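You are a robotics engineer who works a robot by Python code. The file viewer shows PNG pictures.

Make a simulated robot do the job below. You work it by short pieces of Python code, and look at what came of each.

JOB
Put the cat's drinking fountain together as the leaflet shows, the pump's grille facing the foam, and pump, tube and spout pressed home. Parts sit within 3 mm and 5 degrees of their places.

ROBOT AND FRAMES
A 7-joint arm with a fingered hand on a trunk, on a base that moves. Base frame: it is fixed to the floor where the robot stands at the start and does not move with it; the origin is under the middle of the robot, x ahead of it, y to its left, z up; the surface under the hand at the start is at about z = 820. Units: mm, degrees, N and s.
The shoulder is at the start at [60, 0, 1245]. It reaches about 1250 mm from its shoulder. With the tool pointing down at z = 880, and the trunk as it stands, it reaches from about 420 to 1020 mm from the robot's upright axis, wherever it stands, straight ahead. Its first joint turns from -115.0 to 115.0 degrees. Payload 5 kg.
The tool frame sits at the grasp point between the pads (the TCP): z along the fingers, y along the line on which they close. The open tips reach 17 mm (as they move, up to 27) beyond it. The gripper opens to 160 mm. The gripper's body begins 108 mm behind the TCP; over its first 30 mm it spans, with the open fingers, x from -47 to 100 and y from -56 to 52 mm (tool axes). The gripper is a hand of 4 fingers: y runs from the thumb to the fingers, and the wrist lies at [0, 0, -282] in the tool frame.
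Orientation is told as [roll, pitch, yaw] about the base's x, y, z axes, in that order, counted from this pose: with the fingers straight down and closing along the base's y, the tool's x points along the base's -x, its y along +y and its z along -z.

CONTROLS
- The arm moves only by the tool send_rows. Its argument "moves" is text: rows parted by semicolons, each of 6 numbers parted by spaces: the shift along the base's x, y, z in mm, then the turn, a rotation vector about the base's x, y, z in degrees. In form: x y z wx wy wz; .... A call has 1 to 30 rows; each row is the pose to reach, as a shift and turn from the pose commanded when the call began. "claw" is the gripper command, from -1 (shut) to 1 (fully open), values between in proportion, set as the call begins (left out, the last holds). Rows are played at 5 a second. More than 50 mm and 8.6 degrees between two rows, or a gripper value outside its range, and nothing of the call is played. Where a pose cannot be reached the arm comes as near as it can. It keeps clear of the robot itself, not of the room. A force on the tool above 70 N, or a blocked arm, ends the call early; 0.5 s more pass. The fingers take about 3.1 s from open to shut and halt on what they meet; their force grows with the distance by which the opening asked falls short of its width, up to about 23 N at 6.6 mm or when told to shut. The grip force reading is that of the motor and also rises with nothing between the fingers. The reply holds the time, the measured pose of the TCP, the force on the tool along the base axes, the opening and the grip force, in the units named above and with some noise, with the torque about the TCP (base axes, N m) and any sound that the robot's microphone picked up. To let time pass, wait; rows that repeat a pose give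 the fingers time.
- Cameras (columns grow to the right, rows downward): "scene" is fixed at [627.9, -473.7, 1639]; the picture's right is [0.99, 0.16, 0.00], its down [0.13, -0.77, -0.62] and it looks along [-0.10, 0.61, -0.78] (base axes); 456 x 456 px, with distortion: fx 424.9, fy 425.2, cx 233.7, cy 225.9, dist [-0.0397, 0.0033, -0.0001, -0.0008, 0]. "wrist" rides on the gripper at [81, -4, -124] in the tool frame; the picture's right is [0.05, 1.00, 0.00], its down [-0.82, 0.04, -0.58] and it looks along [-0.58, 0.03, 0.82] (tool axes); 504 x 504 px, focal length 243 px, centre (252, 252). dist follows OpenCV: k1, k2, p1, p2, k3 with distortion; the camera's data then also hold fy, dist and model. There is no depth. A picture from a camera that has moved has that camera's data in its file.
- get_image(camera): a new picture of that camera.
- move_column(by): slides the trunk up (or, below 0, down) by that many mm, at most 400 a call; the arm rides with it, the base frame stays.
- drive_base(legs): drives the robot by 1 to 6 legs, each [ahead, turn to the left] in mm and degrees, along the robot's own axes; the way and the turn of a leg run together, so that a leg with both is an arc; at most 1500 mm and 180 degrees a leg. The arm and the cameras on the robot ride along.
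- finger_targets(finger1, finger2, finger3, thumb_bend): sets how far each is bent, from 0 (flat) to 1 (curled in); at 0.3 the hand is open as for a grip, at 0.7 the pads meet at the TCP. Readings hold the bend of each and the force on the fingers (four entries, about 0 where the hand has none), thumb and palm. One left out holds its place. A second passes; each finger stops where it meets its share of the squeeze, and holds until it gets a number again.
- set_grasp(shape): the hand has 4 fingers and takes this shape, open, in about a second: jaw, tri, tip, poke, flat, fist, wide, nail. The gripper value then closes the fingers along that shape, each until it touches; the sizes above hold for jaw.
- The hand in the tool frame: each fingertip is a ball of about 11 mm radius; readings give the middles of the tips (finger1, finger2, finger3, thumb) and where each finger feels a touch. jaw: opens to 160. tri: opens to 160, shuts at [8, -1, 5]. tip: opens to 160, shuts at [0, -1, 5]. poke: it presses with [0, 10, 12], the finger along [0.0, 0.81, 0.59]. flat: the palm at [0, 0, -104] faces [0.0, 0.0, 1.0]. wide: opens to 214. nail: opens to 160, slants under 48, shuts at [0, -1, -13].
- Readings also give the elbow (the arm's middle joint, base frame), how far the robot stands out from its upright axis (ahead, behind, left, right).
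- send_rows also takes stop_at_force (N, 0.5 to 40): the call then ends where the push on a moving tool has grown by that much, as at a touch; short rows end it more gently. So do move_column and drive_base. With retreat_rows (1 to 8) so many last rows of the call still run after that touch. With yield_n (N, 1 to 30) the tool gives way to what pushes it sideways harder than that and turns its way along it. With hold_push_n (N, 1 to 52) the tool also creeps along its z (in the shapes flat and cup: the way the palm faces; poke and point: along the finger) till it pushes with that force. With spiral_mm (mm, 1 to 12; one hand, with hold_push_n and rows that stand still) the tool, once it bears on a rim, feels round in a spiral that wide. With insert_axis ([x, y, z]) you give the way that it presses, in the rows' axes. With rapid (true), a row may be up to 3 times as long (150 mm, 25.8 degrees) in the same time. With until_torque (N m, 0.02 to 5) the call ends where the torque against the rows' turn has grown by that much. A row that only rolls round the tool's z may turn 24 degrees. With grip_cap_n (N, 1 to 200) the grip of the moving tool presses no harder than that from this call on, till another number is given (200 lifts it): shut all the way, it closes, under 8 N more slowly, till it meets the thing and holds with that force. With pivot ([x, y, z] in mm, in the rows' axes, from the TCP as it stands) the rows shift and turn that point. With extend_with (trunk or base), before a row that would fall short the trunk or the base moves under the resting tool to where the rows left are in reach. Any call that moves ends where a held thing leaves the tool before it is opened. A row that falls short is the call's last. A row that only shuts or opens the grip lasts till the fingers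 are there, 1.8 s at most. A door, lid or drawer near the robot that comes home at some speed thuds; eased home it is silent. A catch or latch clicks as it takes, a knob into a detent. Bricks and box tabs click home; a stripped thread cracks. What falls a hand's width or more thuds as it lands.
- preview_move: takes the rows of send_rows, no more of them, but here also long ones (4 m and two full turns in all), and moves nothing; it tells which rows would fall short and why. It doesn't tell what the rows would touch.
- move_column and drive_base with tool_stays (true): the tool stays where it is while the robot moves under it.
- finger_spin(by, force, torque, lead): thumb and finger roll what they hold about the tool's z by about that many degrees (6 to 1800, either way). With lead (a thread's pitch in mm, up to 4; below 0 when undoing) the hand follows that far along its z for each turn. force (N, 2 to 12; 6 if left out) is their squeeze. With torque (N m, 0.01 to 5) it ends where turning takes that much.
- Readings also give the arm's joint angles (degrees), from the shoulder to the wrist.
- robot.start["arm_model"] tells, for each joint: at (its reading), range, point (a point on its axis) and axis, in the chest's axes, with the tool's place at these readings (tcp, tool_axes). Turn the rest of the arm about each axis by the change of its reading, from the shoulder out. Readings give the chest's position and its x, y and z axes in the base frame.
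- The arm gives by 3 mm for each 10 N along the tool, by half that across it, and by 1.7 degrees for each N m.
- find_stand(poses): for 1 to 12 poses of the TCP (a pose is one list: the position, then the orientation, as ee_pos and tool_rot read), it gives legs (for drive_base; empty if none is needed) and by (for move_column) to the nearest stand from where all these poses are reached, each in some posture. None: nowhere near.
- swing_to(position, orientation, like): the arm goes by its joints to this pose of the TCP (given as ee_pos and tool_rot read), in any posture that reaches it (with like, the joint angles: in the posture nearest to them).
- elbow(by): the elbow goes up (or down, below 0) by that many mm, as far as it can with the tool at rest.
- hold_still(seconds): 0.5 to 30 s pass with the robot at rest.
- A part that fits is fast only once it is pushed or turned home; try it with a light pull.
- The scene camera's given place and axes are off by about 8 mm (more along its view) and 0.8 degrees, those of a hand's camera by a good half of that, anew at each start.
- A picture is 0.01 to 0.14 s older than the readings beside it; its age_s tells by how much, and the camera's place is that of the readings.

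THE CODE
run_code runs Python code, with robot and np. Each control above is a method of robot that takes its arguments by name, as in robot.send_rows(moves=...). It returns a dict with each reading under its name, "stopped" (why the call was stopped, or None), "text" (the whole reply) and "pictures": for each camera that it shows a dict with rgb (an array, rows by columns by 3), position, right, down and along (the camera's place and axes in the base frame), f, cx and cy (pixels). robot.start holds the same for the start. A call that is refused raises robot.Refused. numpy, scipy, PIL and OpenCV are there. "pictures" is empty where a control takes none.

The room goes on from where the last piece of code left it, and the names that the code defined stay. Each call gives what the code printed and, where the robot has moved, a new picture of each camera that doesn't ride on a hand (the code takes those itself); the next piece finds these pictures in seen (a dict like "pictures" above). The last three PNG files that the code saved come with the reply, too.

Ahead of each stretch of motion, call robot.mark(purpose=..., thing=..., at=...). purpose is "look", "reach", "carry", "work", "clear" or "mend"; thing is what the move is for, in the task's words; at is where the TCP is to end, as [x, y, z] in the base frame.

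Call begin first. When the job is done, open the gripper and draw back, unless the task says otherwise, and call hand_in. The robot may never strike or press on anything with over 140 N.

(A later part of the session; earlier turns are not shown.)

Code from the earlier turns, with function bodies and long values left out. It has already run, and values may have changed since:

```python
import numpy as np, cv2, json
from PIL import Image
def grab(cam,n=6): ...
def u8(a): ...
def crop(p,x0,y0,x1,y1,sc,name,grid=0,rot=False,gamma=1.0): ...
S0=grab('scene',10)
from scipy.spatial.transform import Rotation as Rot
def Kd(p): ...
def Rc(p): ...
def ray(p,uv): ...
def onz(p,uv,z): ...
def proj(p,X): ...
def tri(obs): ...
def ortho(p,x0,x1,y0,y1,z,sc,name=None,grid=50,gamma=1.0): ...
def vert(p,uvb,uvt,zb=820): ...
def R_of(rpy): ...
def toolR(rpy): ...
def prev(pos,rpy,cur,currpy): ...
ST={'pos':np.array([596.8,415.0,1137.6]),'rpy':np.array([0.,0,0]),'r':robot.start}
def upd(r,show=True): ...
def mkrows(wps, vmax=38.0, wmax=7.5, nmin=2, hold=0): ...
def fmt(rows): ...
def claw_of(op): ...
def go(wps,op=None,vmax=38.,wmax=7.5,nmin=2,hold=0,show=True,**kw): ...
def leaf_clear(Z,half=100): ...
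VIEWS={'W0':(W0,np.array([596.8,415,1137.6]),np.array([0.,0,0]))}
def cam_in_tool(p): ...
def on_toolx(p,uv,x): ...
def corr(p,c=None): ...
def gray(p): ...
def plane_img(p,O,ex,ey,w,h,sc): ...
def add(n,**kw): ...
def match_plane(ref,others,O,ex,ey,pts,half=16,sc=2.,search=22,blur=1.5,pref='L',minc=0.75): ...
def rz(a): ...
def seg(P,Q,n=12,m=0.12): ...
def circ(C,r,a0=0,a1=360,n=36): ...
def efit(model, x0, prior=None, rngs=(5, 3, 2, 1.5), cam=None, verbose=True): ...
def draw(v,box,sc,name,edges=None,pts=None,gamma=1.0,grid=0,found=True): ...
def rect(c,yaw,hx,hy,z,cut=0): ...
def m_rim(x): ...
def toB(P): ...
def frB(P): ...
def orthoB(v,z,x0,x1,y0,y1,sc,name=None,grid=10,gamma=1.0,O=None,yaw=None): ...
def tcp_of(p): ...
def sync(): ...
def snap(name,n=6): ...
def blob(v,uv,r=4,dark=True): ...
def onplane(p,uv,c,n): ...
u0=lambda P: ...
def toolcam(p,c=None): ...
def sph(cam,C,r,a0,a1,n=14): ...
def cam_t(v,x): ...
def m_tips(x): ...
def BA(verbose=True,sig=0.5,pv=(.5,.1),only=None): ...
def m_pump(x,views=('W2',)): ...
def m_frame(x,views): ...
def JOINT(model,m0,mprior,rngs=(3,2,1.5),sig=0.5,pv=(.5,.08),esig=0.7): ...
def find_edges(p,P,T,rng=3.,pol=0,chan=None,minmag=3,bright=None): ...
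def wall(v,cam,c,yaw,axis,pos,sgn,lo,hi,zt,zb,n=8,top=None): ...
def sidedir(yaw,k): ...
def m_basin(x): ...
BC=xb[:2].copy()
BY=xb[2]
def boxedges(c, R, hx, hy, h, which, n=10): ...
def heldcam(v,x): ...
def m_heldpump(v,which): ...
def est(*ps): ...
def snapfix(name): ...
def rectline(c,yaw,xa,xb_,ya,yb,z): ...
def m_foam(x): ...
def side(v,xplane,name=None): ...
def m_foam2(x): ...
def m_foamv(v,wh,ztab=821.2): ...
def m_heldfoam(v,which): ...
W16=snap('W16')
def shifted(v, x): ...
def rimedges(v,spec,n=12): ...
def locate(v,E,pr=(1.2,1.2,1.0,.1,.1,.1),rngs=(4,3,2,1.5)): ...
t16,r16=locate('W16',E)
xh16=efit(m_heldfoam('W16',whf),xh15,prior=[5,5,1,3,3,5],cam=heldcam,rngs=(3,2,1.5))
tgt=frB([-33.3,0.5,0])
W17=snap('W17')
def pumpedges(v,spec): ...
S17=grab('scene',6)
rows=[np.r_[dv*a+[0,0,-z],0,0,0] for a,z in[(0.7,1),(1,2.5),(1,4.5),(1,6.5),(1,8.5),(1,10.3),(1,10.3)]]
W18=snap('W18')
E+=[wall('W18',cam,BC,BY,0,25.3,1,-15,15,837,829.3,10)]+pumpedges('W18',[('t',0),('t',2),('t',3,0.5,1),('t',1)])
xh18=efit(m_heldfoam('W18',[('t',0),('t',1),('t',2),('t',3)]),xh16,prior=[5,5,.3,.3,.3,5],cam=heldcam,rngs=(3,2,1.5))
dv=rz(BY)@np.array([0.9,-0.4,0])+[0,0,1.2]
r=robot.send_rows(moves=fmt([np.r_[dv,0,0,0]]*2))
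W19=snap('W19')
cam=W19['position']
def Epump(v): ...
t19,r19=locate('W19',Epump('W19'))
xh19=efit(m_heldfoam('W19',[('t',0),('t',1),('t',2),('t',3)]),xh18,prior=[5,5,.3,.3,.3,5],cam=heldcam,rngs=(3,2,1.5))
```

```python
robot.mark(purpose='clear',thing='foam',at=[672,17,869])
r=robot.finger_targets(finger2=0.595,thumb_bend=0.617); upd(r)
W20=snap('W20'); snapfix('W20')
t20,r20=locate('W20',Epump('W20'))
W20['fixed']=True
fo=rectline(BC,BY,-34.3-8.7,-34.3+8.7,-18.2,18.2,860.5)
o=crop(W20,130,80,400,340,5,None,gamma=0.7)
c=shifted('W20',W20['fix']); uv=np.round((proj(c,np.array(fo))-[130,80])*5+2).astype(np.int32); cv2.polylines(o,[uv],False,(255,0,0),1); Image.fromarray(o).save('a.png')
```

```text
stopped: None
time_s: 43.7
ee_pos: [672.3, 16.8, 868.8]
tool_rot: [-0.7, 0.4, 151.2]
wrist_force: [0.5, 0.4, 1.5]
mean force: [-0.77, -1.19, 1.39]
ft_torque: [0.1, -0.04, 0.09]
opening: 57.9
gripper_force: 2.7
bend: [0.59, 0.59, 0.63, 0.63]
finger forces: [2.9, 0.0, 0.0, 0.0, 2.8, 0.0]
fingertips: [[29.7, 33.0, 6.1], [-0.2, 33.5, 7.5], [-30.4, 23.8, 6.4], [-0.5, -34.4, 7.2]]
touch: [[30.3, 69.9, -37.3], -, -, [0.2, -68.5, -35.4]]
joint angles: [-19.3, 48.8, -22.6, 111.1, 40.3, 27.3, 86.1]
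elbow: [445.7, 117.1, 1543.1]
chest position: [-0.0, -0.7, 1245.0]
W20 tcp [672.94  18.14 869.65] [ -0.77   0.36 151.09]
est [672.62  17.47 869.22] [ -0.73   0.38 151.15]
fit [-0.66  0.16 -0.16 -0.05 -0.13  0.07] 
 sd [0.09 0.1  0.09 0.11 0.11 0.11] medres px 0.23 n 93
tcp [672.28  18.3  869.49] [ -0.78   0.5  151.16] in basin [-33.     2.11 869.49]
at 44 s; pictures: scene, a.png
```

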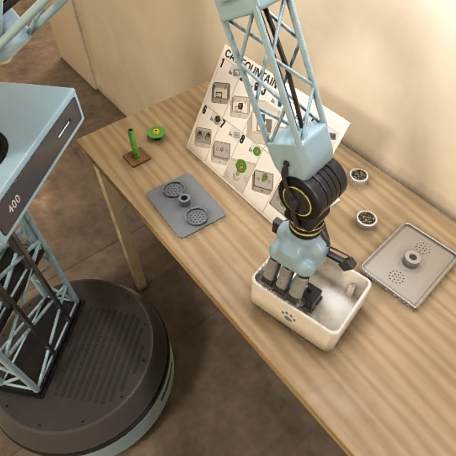

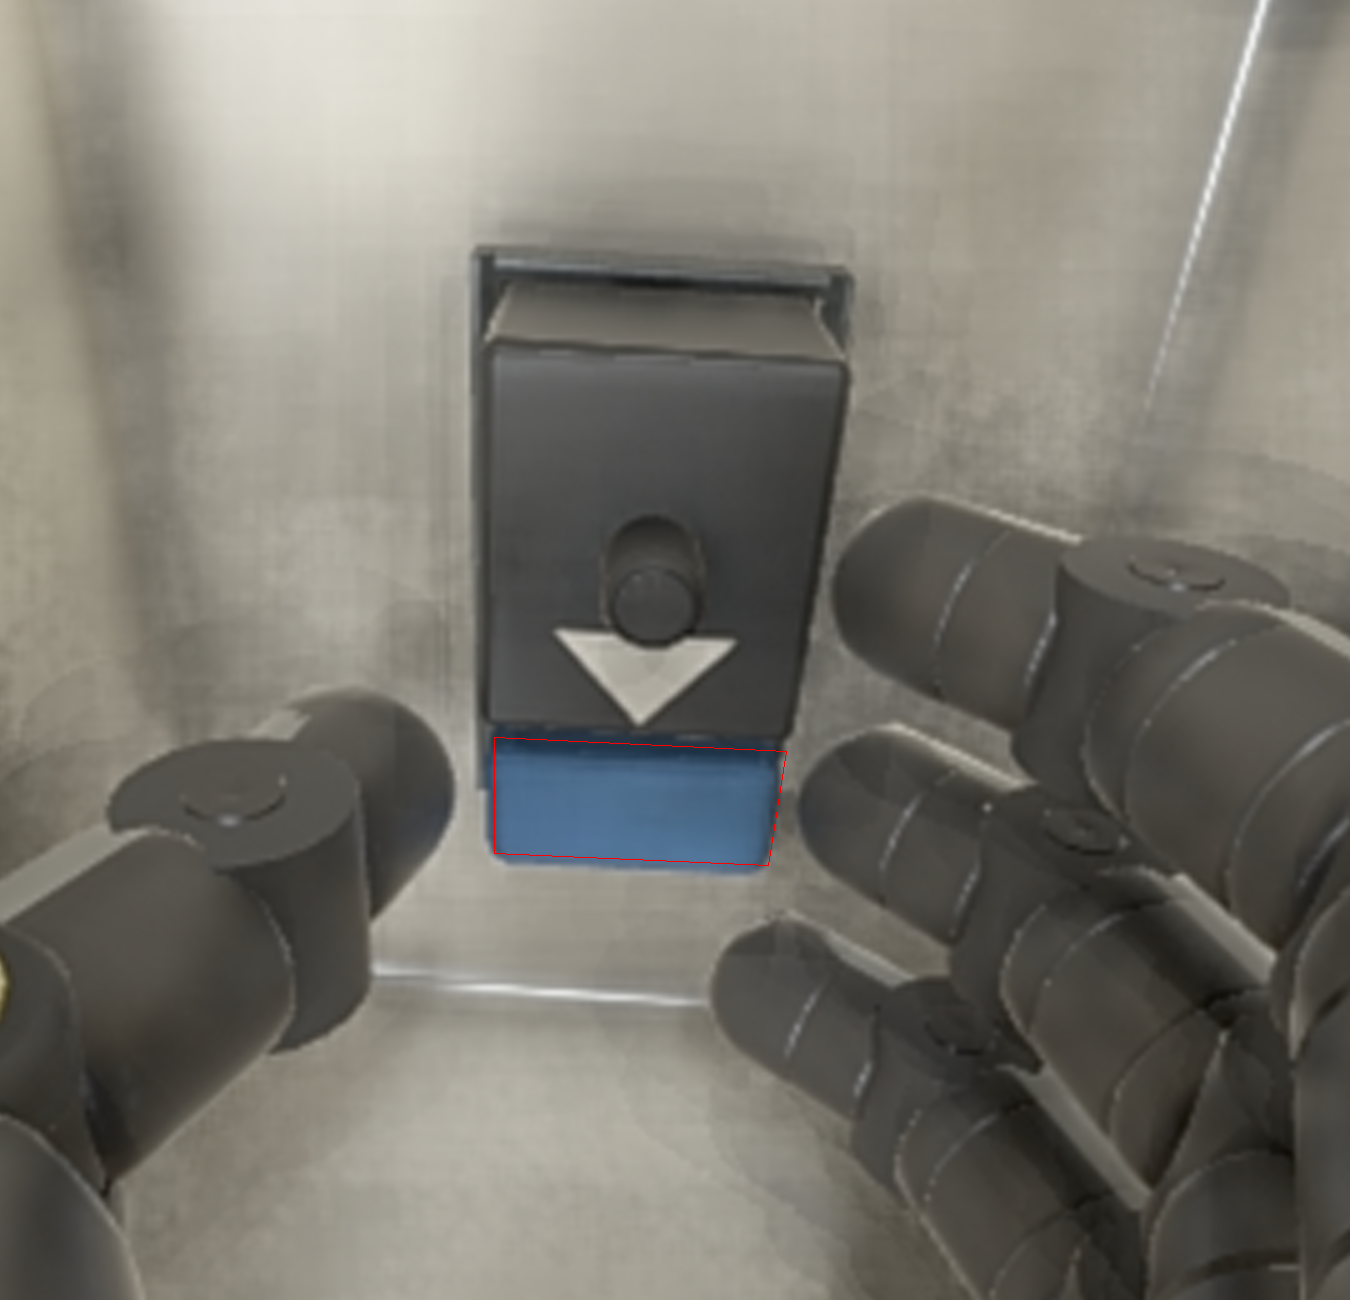

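```python
crop(S0,115,120,175,175,18,'a.png',grid=5)
crop(W16,170,410,230,460,16,'b.png',grid=5)
cs=corr(S0); c16=shifted('W16',W16['fix'])
Pb=onz(cs,(135.7,155),828); print(Pb)
print(vert(cs,(135.7,155),(130.2,129.5),828))
print(tri([(cs,(135.7,155)),(c16,(198,430))]))
for uv in[(122.2,155.7),(133,166.5),(150.5,157.5),(139.8,146.8)]: print(onz(cs,uv,827))
print('spout',onz(cs,(156,132),845),onz(cs,(156,137.5),822))
```

```text
[198.31 383.95 828.  ]
(array([198.31, 383.95, 828.  ]), array([89.03]), array([-0.53,  0.12]))
(array([200.25, 379.39, 831.55]), [array([-0.1,  0.2]), array([-0.2,  0.2])])
[160.83 376.11 827.  ]
[205.21 338.27 827.  ]
[242.32 381.55 827.  ]
[198.45 420.85 827.  ]
spout [234.68 471.65 845.  ] [230.45 474.38 822.  ]
at 44 s; pictures: a.png, b.png
```

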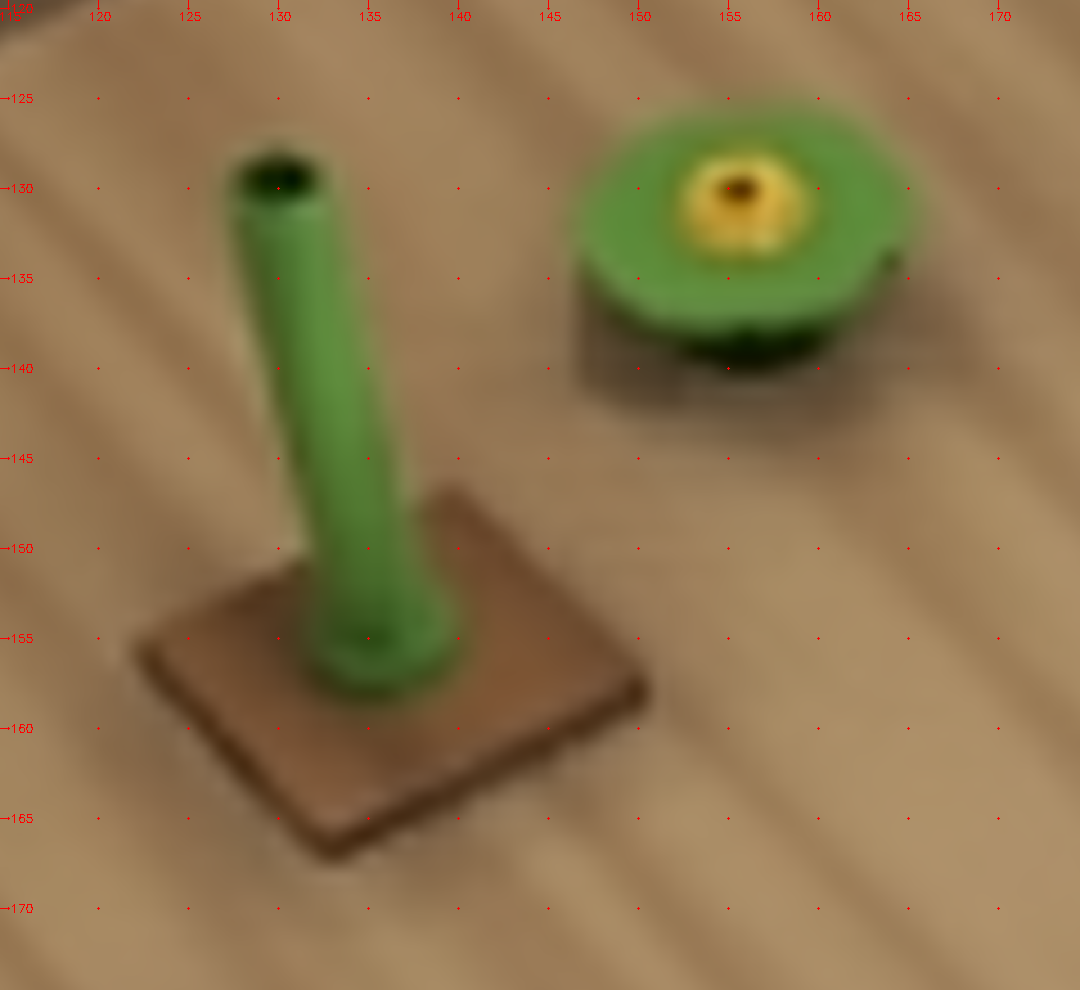

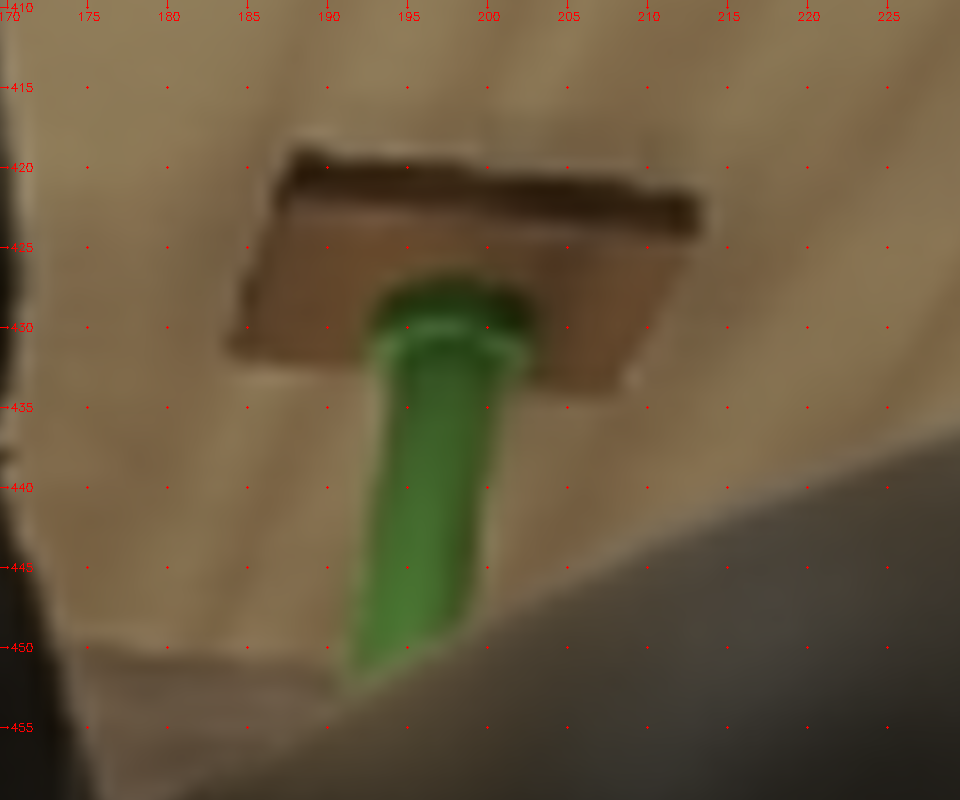

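```python
ST['pos']=t20.copy(); ST['rpy']=r20.copy(); ST['yaw']=-208.8
p0=ST['pos'].copy()
wps=[([p0[0],p0[1],915],-208.8),([p0[0]-25,p0[1]+15,955],-203),([450,195,975],-160),([290,325,975],-118),([201.5,379.5,955],-100)]
rows,Z=mkrows(wps,vmax=42,wmax=8); print(len(rows),leaf_clear(Z,75).min())
pv=robot.preview_move(moves=fmt(rows))['text']; print(pv)
assert 'every row is in reach' in pv and leaf_clear(Z,75).min()>25
robot.mark(purpose='reach',thing='tube',at=[201.5,379.5,890])
go(wps,vmax=42,wmax=8,hold=1)
W21=snap('W21'); snapfix('W21'); S21=grab('scene',8); VIEWS['S21']=S21
crop(W21,0,0,504,504,2.4,'a.png',grid=50)
o=draw('S21',(270,255,340,325),12,'b.png',edges=[fo],gamma=0.8)
```

```text
19 72.1206978935296
every row is in reach
fingertips at the last pose, as now bent (base frame): [[238.0, 401.0, 948.0], [233.0, 371.0, 947.0], [219.0, 344.0, 948.0], [168.0, 383.0, 947.0]]
stopped: stopped in row 2: the held thing left the tool; the commanded pose is now the measured one
time_s: 44.5
ee_pos: [671.8, 15.9, 874.5]
tool_rot: [-0.4, 0.1, 151.0]
wrist_force: [0.2, 0.2, 0.6]
ft_torque: [0.03, 0.06, 0.0]
opening: 54.9
gripper_force: 0.0
bend: [0.6, 0.59, 0.63, 0.6]
finger forces: [0.1, 0.0, 0.0, 0.1, 0.0, 0.1]
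fingertips: [[29.2, 30.0, 6.2], [-0.4, 31.1, 6.9], [-30.4, 23.8, 6.4], [-0.7, -33.8, 4.0]]
joint angles: [-19.9, 48.5, -23.4, 111.1, 39.7, 28.3, 86.7]
elbow: [442.3, 117.9, 1547.2]
joints allow a turn about the tool's z of: [110.0, -350.0]
chest position: [0.7, -0.1, 1243.3]
stopped in row 2: the held thing left the tool; the commanded pose is now the measured one
W21 tcp [671.4   17.67 875.42] [ -0.45   0.11 151.28]
est [671.6   16.78 874.96] [ -0.42   0.11 151.14]
at 45 s; pictures: scene, a.png, b.png
```

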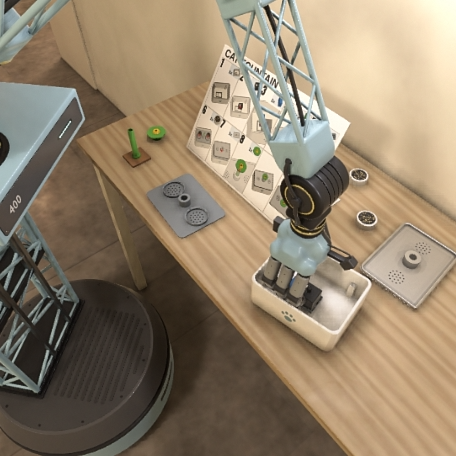

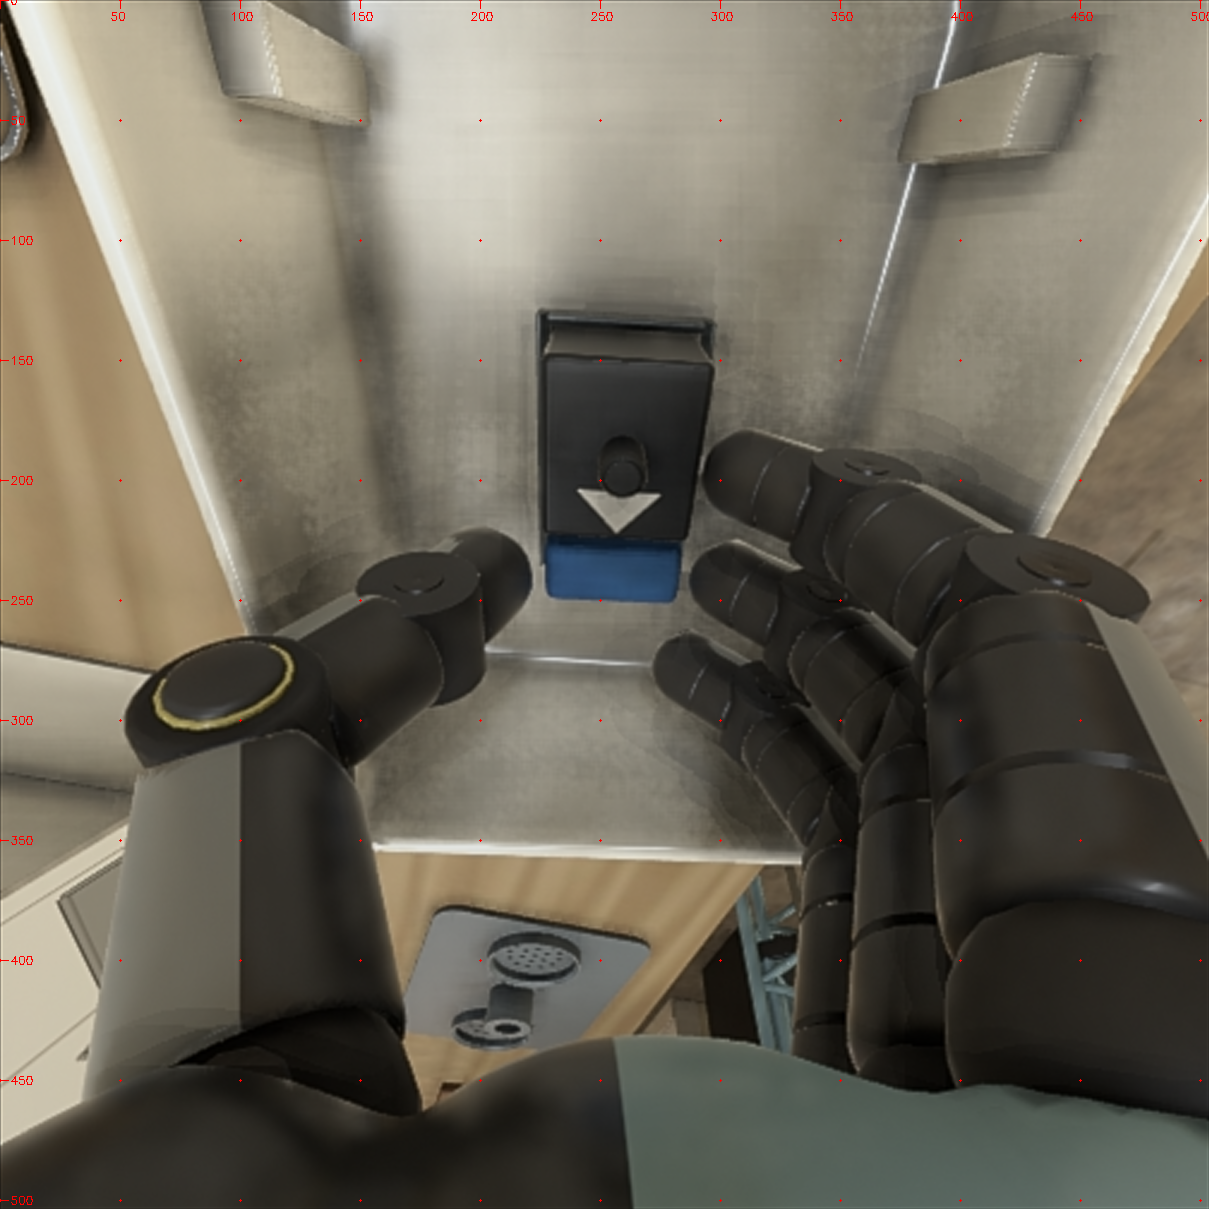

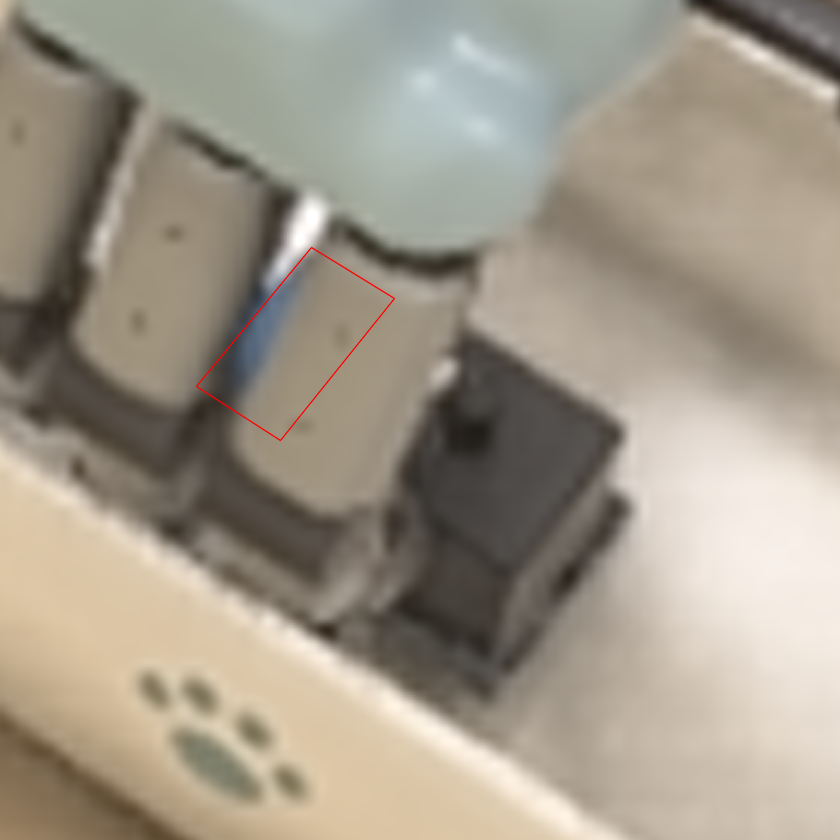

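```python
p0=ST['pos'].copy(); ST['yaw']=-208.8
wps[0]=([p0[0],p0[1],915],-208.8)
go(wps,vmax=42,wmax=8,hold=1)
W22=snap('W22'); snapfix('W22'); S22=grab('scene',8); VIEWS['S22']=S22
crop(W22,0,0,504,504,2.4,'a.png',grid=50)
o=draw('S22',(270,255,340,325),12,'b.png',edges=[fo],gamma=0.8)
```

```text
stopped: None
time_s: 48.9
ee_pos: [200.0, 379.9, 955.4]
tool_rot: [-0.1, 0.1, -100.0]
wrist_force: [-0.1, 0.0, 0.0]
ft_torque: [-0.03, 0.0, -0.03]
opening: 53.5
gripper_force: 0.1
bend: [0.6, 0.59, 0.63, 0.61]
finger forces: [0.0, 0.0, 0.0, 0.0, 0.0, 0.0]
fingertips: [[30.5, 31.3, 5.6], [-0.8, 31.4, 6.2], [-30.4, 23.8, 6.4], [-0.2, -30.9, 4.3]]
joint angles: [-74.3, 25.9, -5.0, 141.0, 9.8, 13.3, 70.1]
elbow: [134.2, 247.1, 1674.4]
joints allow a turn about the tool's z of: [70.0, -320.0]
chest position: [0.1, 0.5, 1244.1]
W22 tcp [199.57 380.71 955.35] [ -0.1   -0.04 -99.8 ]
est [199.78 380.3  955.38] [ -0.1    0.03 -99.9 ]
at 49 s; pictures: scene, a.png, b.png
```

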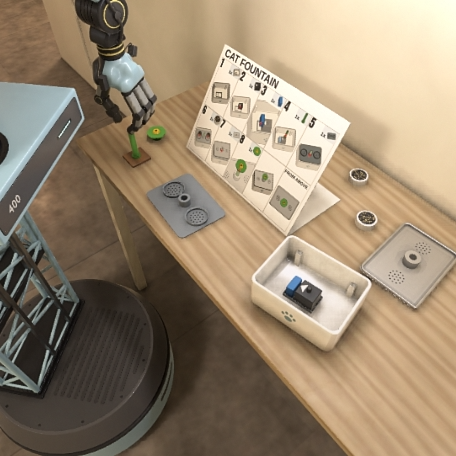

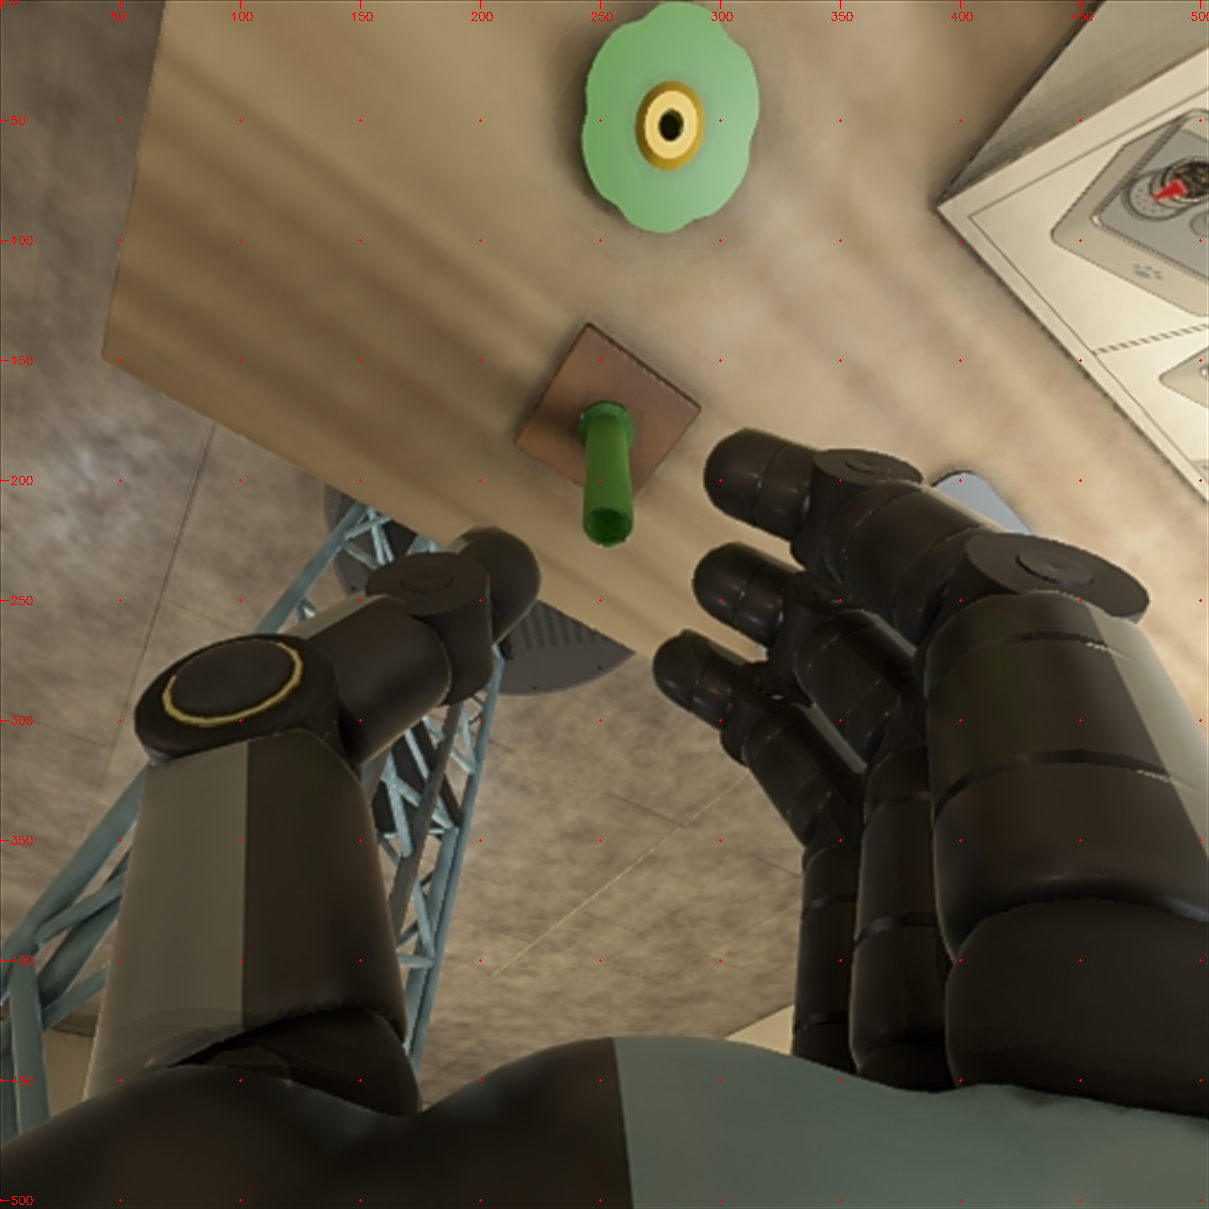

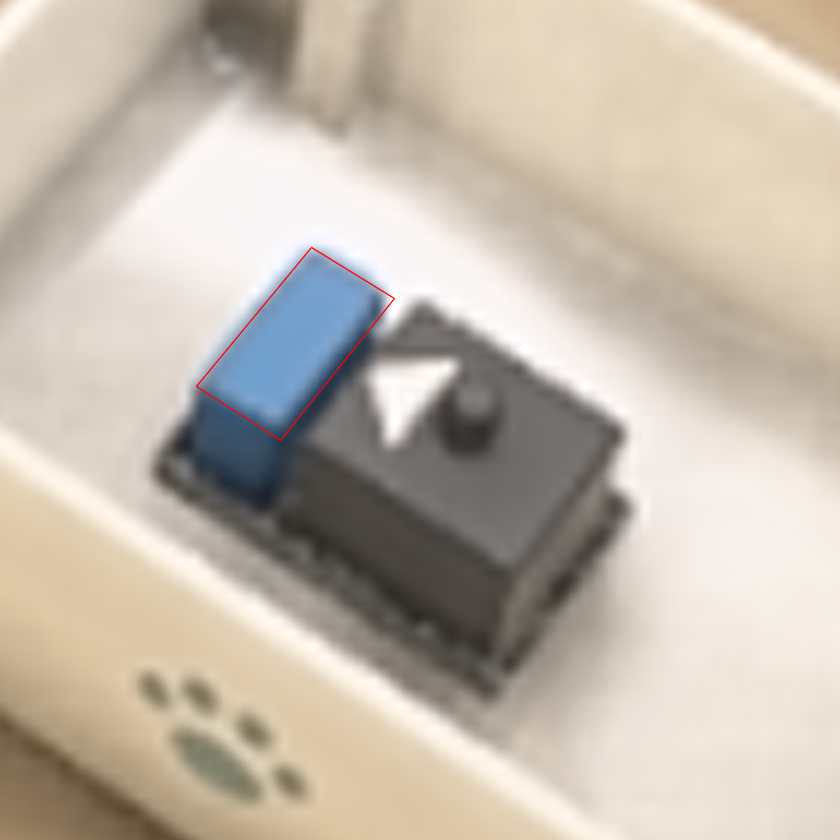

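```python
crop(W22,205,125,300,235,11,'a.png',grid=10,gamma=0.7)
crop(W22,230,0,330,105,10,'b.png',grid=10,gamma=0.9)
c22=corr(W22); cs=corr(S22)
for n,a,b in[('c1',(122.2,155.7),(213.5,183.5)),('c3',(150.5,157.5),(291.7,170)),('c4',(139.8,146.8),(245,135)),('top',(130.1,129.5),(253.2,218.7)),('spout top',(155.7,130),(279,52)),('leaf',(186,146.5),(390,85))]:
    print(n,tri([(cs,a),(c22,b)]))
```

```text
c1 (array([158.66, 378.64, 824.61]), [array([-0.3, -0. ]), array([ 0.6, -0.3])])
c3 (array([241.26, 383.08, 825.43]), [array([-0.1,  0. ]), array([ 0.3, -0.2])])
c4 (array([197.86, 421.53, 826.33]), [array([-0.1,  0. ]), array([ 0.2, -0.1])])
top (array([200.34, 381.16, 919.9 ]), [array([-0.2, -0. ]), array([ 0.8, -0.4])])
spout top (array([231.54, 477.64, 846.92]), [array([-0.3,  0.1]), array([ 0.9, -0.8])])
leaf (array([328.16, 445.78, 824.18]), [array([-0.2,  0.2]), array([ 1. , -0.7])])
at 49 s; pictures: a.png, b.png
```

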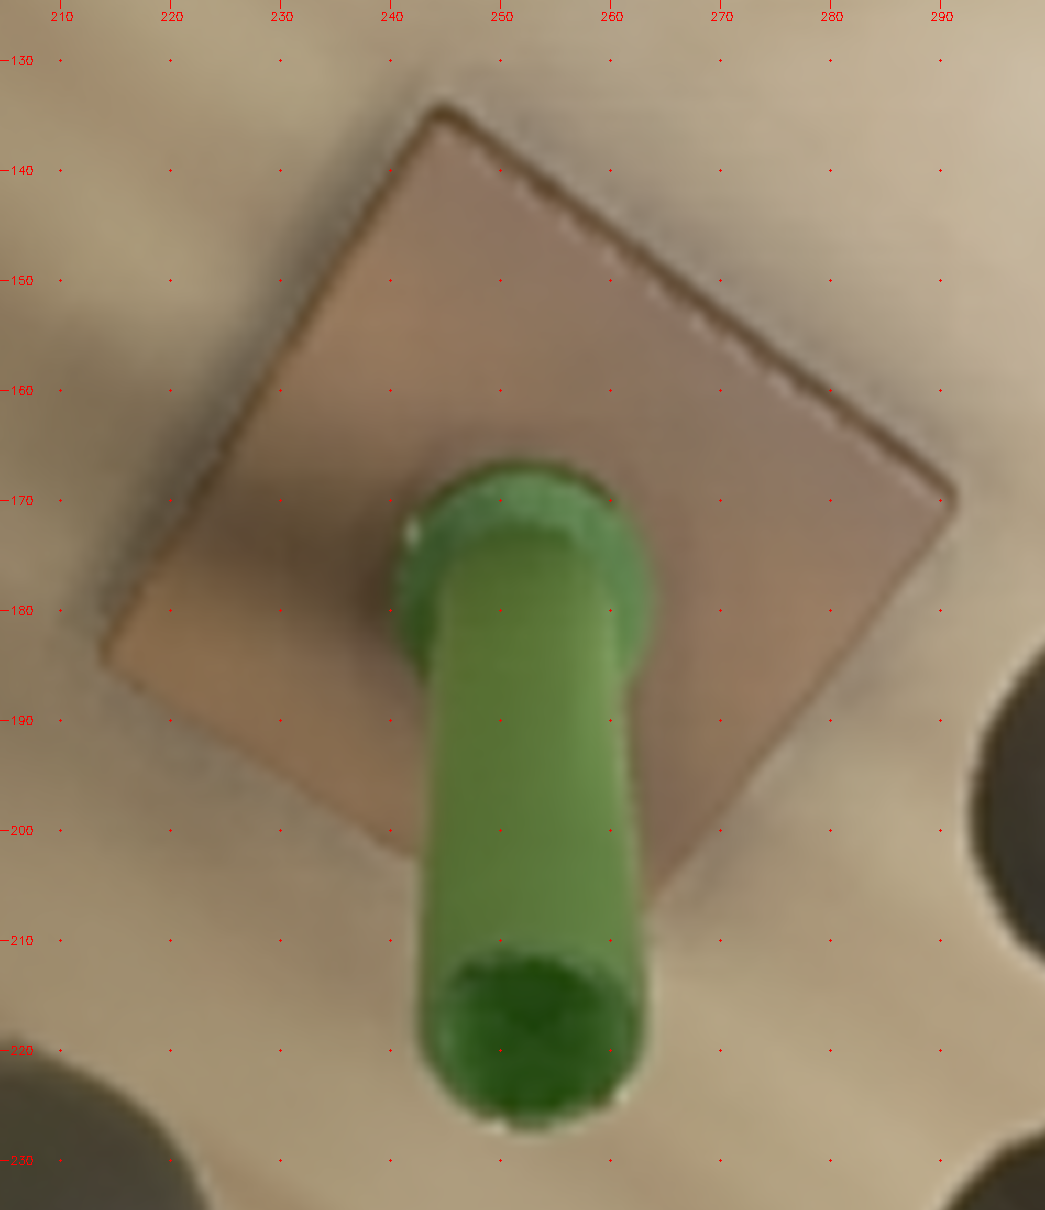

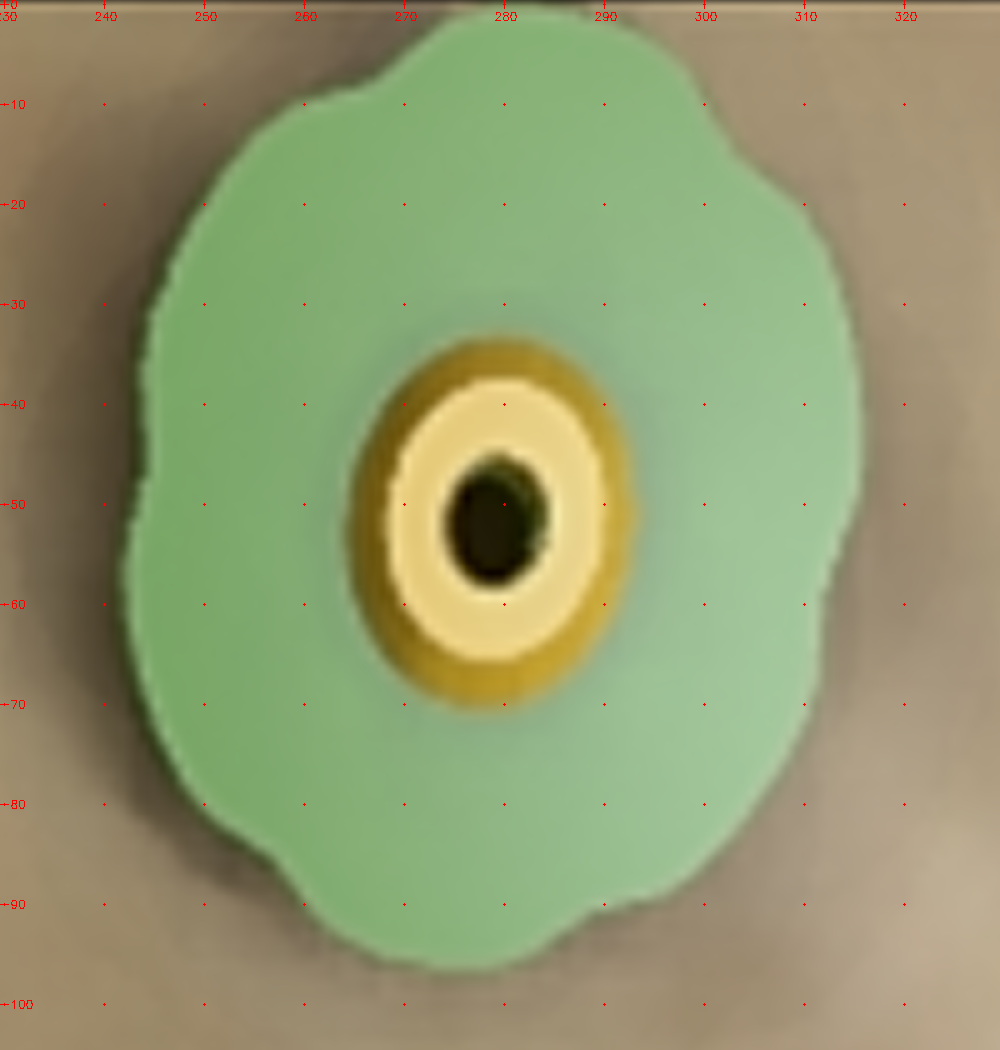

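```python
ST['pos']=W22['tcp'].copy()
go([([200.1,381.0,885],-100)],op=28,vmax=20,hold=1)
W23=snap('W23'); snapfix('W23'); S23=grab('scene',8); VIEWS['S23']=S23
def cyl_sil(cam,P,Q,r,sgn,n=10):
    P=np.array(P,float);Q=np.array(Q,float); a=(Q-P)/np.linalg.norm(Q-P)
    v=cam-P; v-=a*(v@a); D=np.linalg.norm(v); v/=D; s=np.cross(a,v)
    off=r*(r/D*v+sgn*np.sqrt(1-(r/D)**2)*s)
    return seg(P+off,Q+off,n,0.02)
def circ3(C,R,r,a0,a1,n=14):
    P,T=circ([0,0,0],r,a0,a1,n); return np.array(C)+P@R.T, T@R.T
GR={'chan':(-0.5,1,-0.5),'minmag':1.0}
def m_tube(v,cam):
    # x: bottom centre (tool frame), tilt x,y, length, radius, flange radius
    def m(x):
        R=np.diag([1.,-1,-1])@Rot.from_rotvec([x[3],x[4],0],degrees=True).as_matrix(); a=R[:,2]; b=x[:3]; L,r,rf=x[5:8]
        E=[(v,cyl_sil(cam,b+a*h0,b+a*h1,r,s,8),GR) for s in(1,-1) for h0,h1 in[(18,40),(66,L-2)]]
        E+=[(v,circ3(b+a*L,R,r,110,250),GR),(v,circ3(b,R,rf,-70,70),GR)]
        return E
    return m
ct=toolcam(W23)['position']
xt23=efit(m_tube('W23',ct),[0,0,59,0,0,94,7.5,11.3],prior=[4,4,0.7,.3,.3,3,1,1],cam=heldcam,rngs=(5,3,2,1.5))
draw('W23',(190,160,330,320),7,'a.png',gamma=0.7)
```

```text
stopped: None
time_s: 50.7
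ee_pos: [201.4, 379.9, 884.6]
tool_rot: [-0.1, 0.1, -100.0]
wrist_force: [-1.5, 0.5, 0.2]
ft_torque: [0.0, -0.03, -0.04]
opening: 27.1
gripper_force: 0.0
bend: [0.63, 0.63, 0.63, 0.63]
finger forces: [0.0, 0.0, 0.1, 0.0, 0.0, 0.0]
fingertips: [[30.3, 24.6, 6.5], [-0.3, 24.1, 6.2], [-30.4, 25.6, 6.1], [0.5, -26.0, 3.0]]
joint angles: [-70.6, 36.0, -1.2, 139.9, 11.4, 4.1, 68.2]
elbow: [169.7, 308.4, 1623.9]
joints allow a turn about the tool's z of: [170.0, -330.0]
chest position: [-0.4, 0.4, 1244.1]
W23 tcp [201.33 381.31 885.81] [  0.02   0.06 -99.97]
est [201.37 380.61 885.21] [ -0.04   0.08 -99.98]
fit [-1.8  -1.05 59.01 -0.16 -0.13 91.09  7.74 11.83] 
 sd [0.57 0.14 0.7  0.12 0.34 0.8  0.09 0.36] medres px 0.27 n 66
at 51 s; pictures: scene, a.png
```

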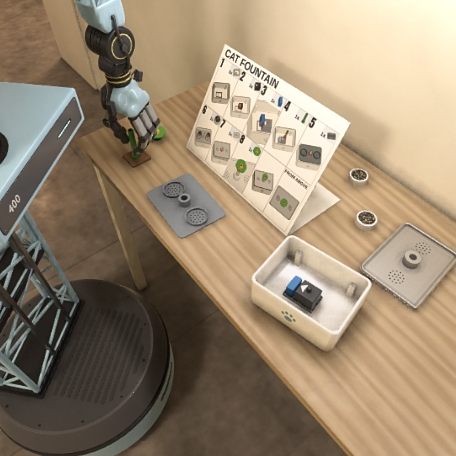

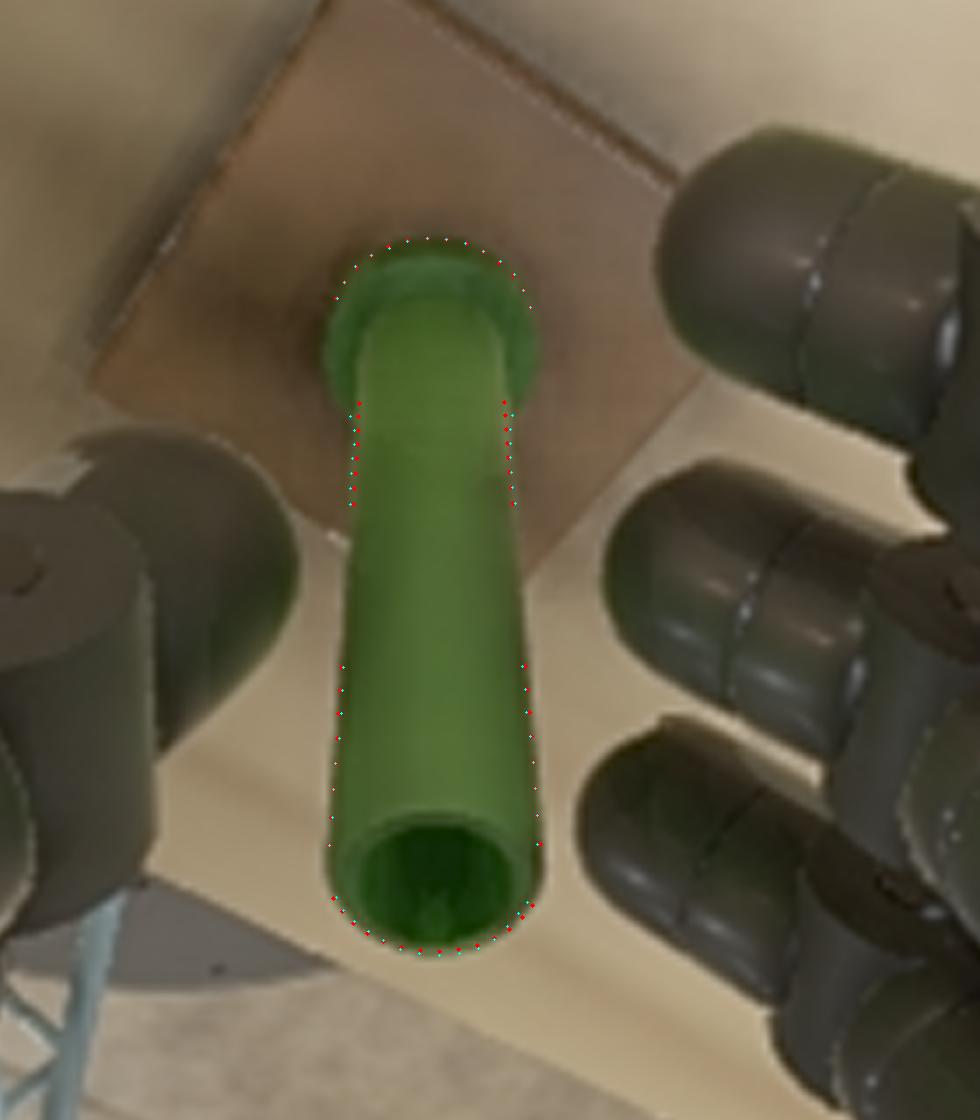

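```python
print(tri([(corr(W22),(253,219)),(corr(W23),(252.2,285.7)),(corr(S22),(130.1,129.5))]))
r=robot.finger_targets(finger2=0.69,thumb_bend=0.69); upd(r)
W24=snap('W24'); snapfix('W24')
xt24=efit(m_tube('W24',ct),xt23,prior=[4,4,0.5,2,2,.05,.02,.02],cam=heldcam,rngs=(4,3,2,1.5))
draw('W24',(190,160,330,320),7,'a.png',gamma=0.7)
```

```text
(array([200.23, 380.96, 920.12]), [array([ 0.9, -0.3]), array([ 0.3, -0.3]), array([-0.3, -0. ])])
stopped: None
time_s: 51.9
ee_pos: [202.7, 379.5, 885.6]
tool_rot: [-0.1, 0.1, -100.0]
wrist_force: [-0.3, 0.5, 1.7]
mean force: [-0.19, 0.03, 1.3]
ft_torque: [-0.01, -0.01, 0.03]
opening: 34.5
gripper_force: 10.3
bend: [0.63, 0.65, 0.63, 0.7]
finger forces: [0.0, 10.3, 0.0, 0.0, 10.6, 0.0]
fingertips: [[30.3, 24.6, 6.5], [0.3, 18.9, 8.7], [-30.4, 25.6, 6.1], [-0.7, -13.5, 5.0]]
touch: [-, [-2.1, 11.9, 7.9], -, [-1.1, -3.5, 5.8]]
joint angles: [-70.6, 35.9, -1.2, 139.9, 11.4, 4.2, 68.2]
elbow: [171.7, 307.4, 1621.9]
chest position: [-0.3, 0.5, 1244.1]
W24 tcp [201.63 381.38 886.47] [ -0.16   0.16 -99.95]
est [202.16 380.44 886.03] [ -0.13   0.13 -99.97]
fit [-1.67 -0.51 58.97 -1.39 -0.94 91.09  7.74 11.83] 
 sd [0.24 0.19 0.49 0.2  0.47 0.05 0.02 0.02] medres px 0.15 n 28
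at 52 s; pictures: scene, a.png
```

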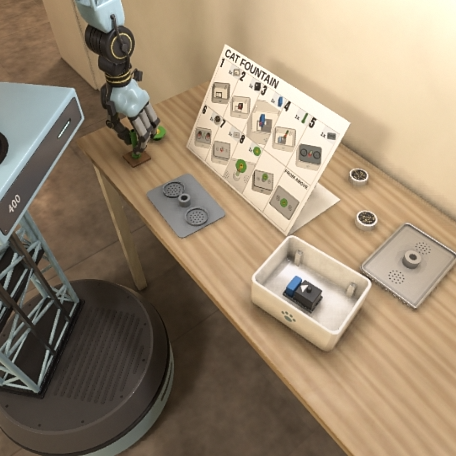

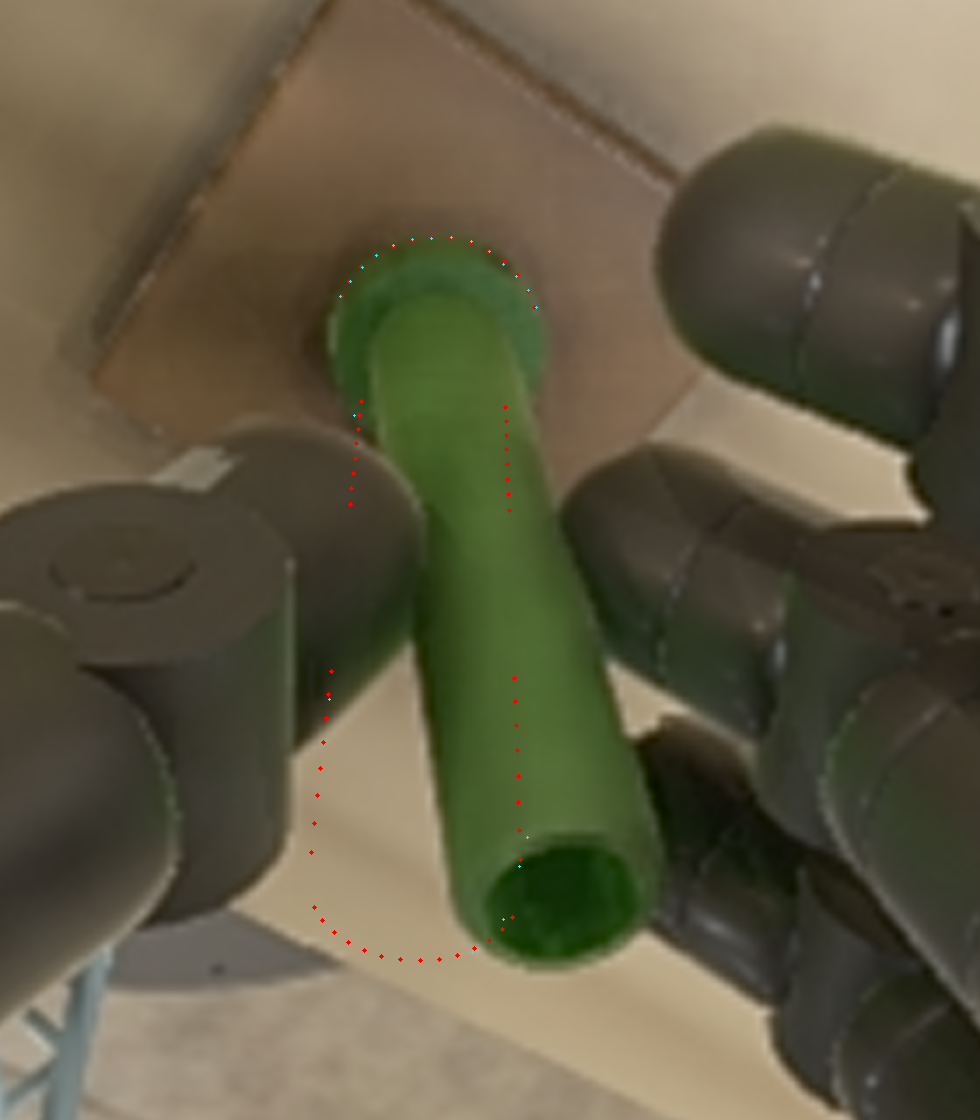

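```python
robot.mark(purpose='carry',thing='tube',at=[700.2,0.6,925])
yt=toolR([0,0,-100])[:,1]
rows=[np.r_[-yt*a+[0,0,z],0,0,0] for a,z in[(2.5,0),(4.6,0.5),(4.6,5),(4.6,10),(4.6,15),(4.6,20),(4.6,25)]]
r=robot.send_rows(moves=fmt(rows),stop_at_force=8); upd(r)
W25=snap('W25'); snapfix('W25'); S25=grab('scene',8); VIEWS['S25']=S25
crop(W25,190,130,330,320,6,'a.png',gamma=0.7,grid=10)
crop(S25,110,100,180,175,14,'b.png',grid=10)
```

```text
stopped: None
time_s: 53.7
ee_pos: [195.6, 379.4, 910.2]
tool_rot: [-0.1, 0.2, -100.0]
wrist_force: [-0.3, 0.2, 0.2]
ft_torque: [-0.01, -0.01, -0.03]
opening: 33.7
gripper_force: 9.9
bend: [0.63, 0.64, 0.63, 0.69]
finger forces: [0.0, 9.5, 0.0, 0.0, 9.7, 0.1]
fingertips: [[30.3, 24.6, 6.5], [0.4, 20.1, 9.2], [-30.4, 25.6, 6.1], [-0.8, -13.0, 4.3]]
touch: [-, [-0.4, 11.8, 8.2], -, [-1.3, -3.4, 6.5]]
joint angles: [-72.4, 32.3, -2.5, 140.6, 11.6, 7.0, 68.7]
elbow: [153.6, 290.7, 1645.0]
joints allow a turn about the tool's z of: [160.0, -330.0]
chest position: [-0.3, 0.4, 1244.1]
W25 tcp [196.55 381.87 909.95] [ -0.06   0.18 -99.88]
est [196.07 380.63 910.07] [ -0.08   0.19 -99.94]
at 54 s; pictures: scene, a.png, b.png
```

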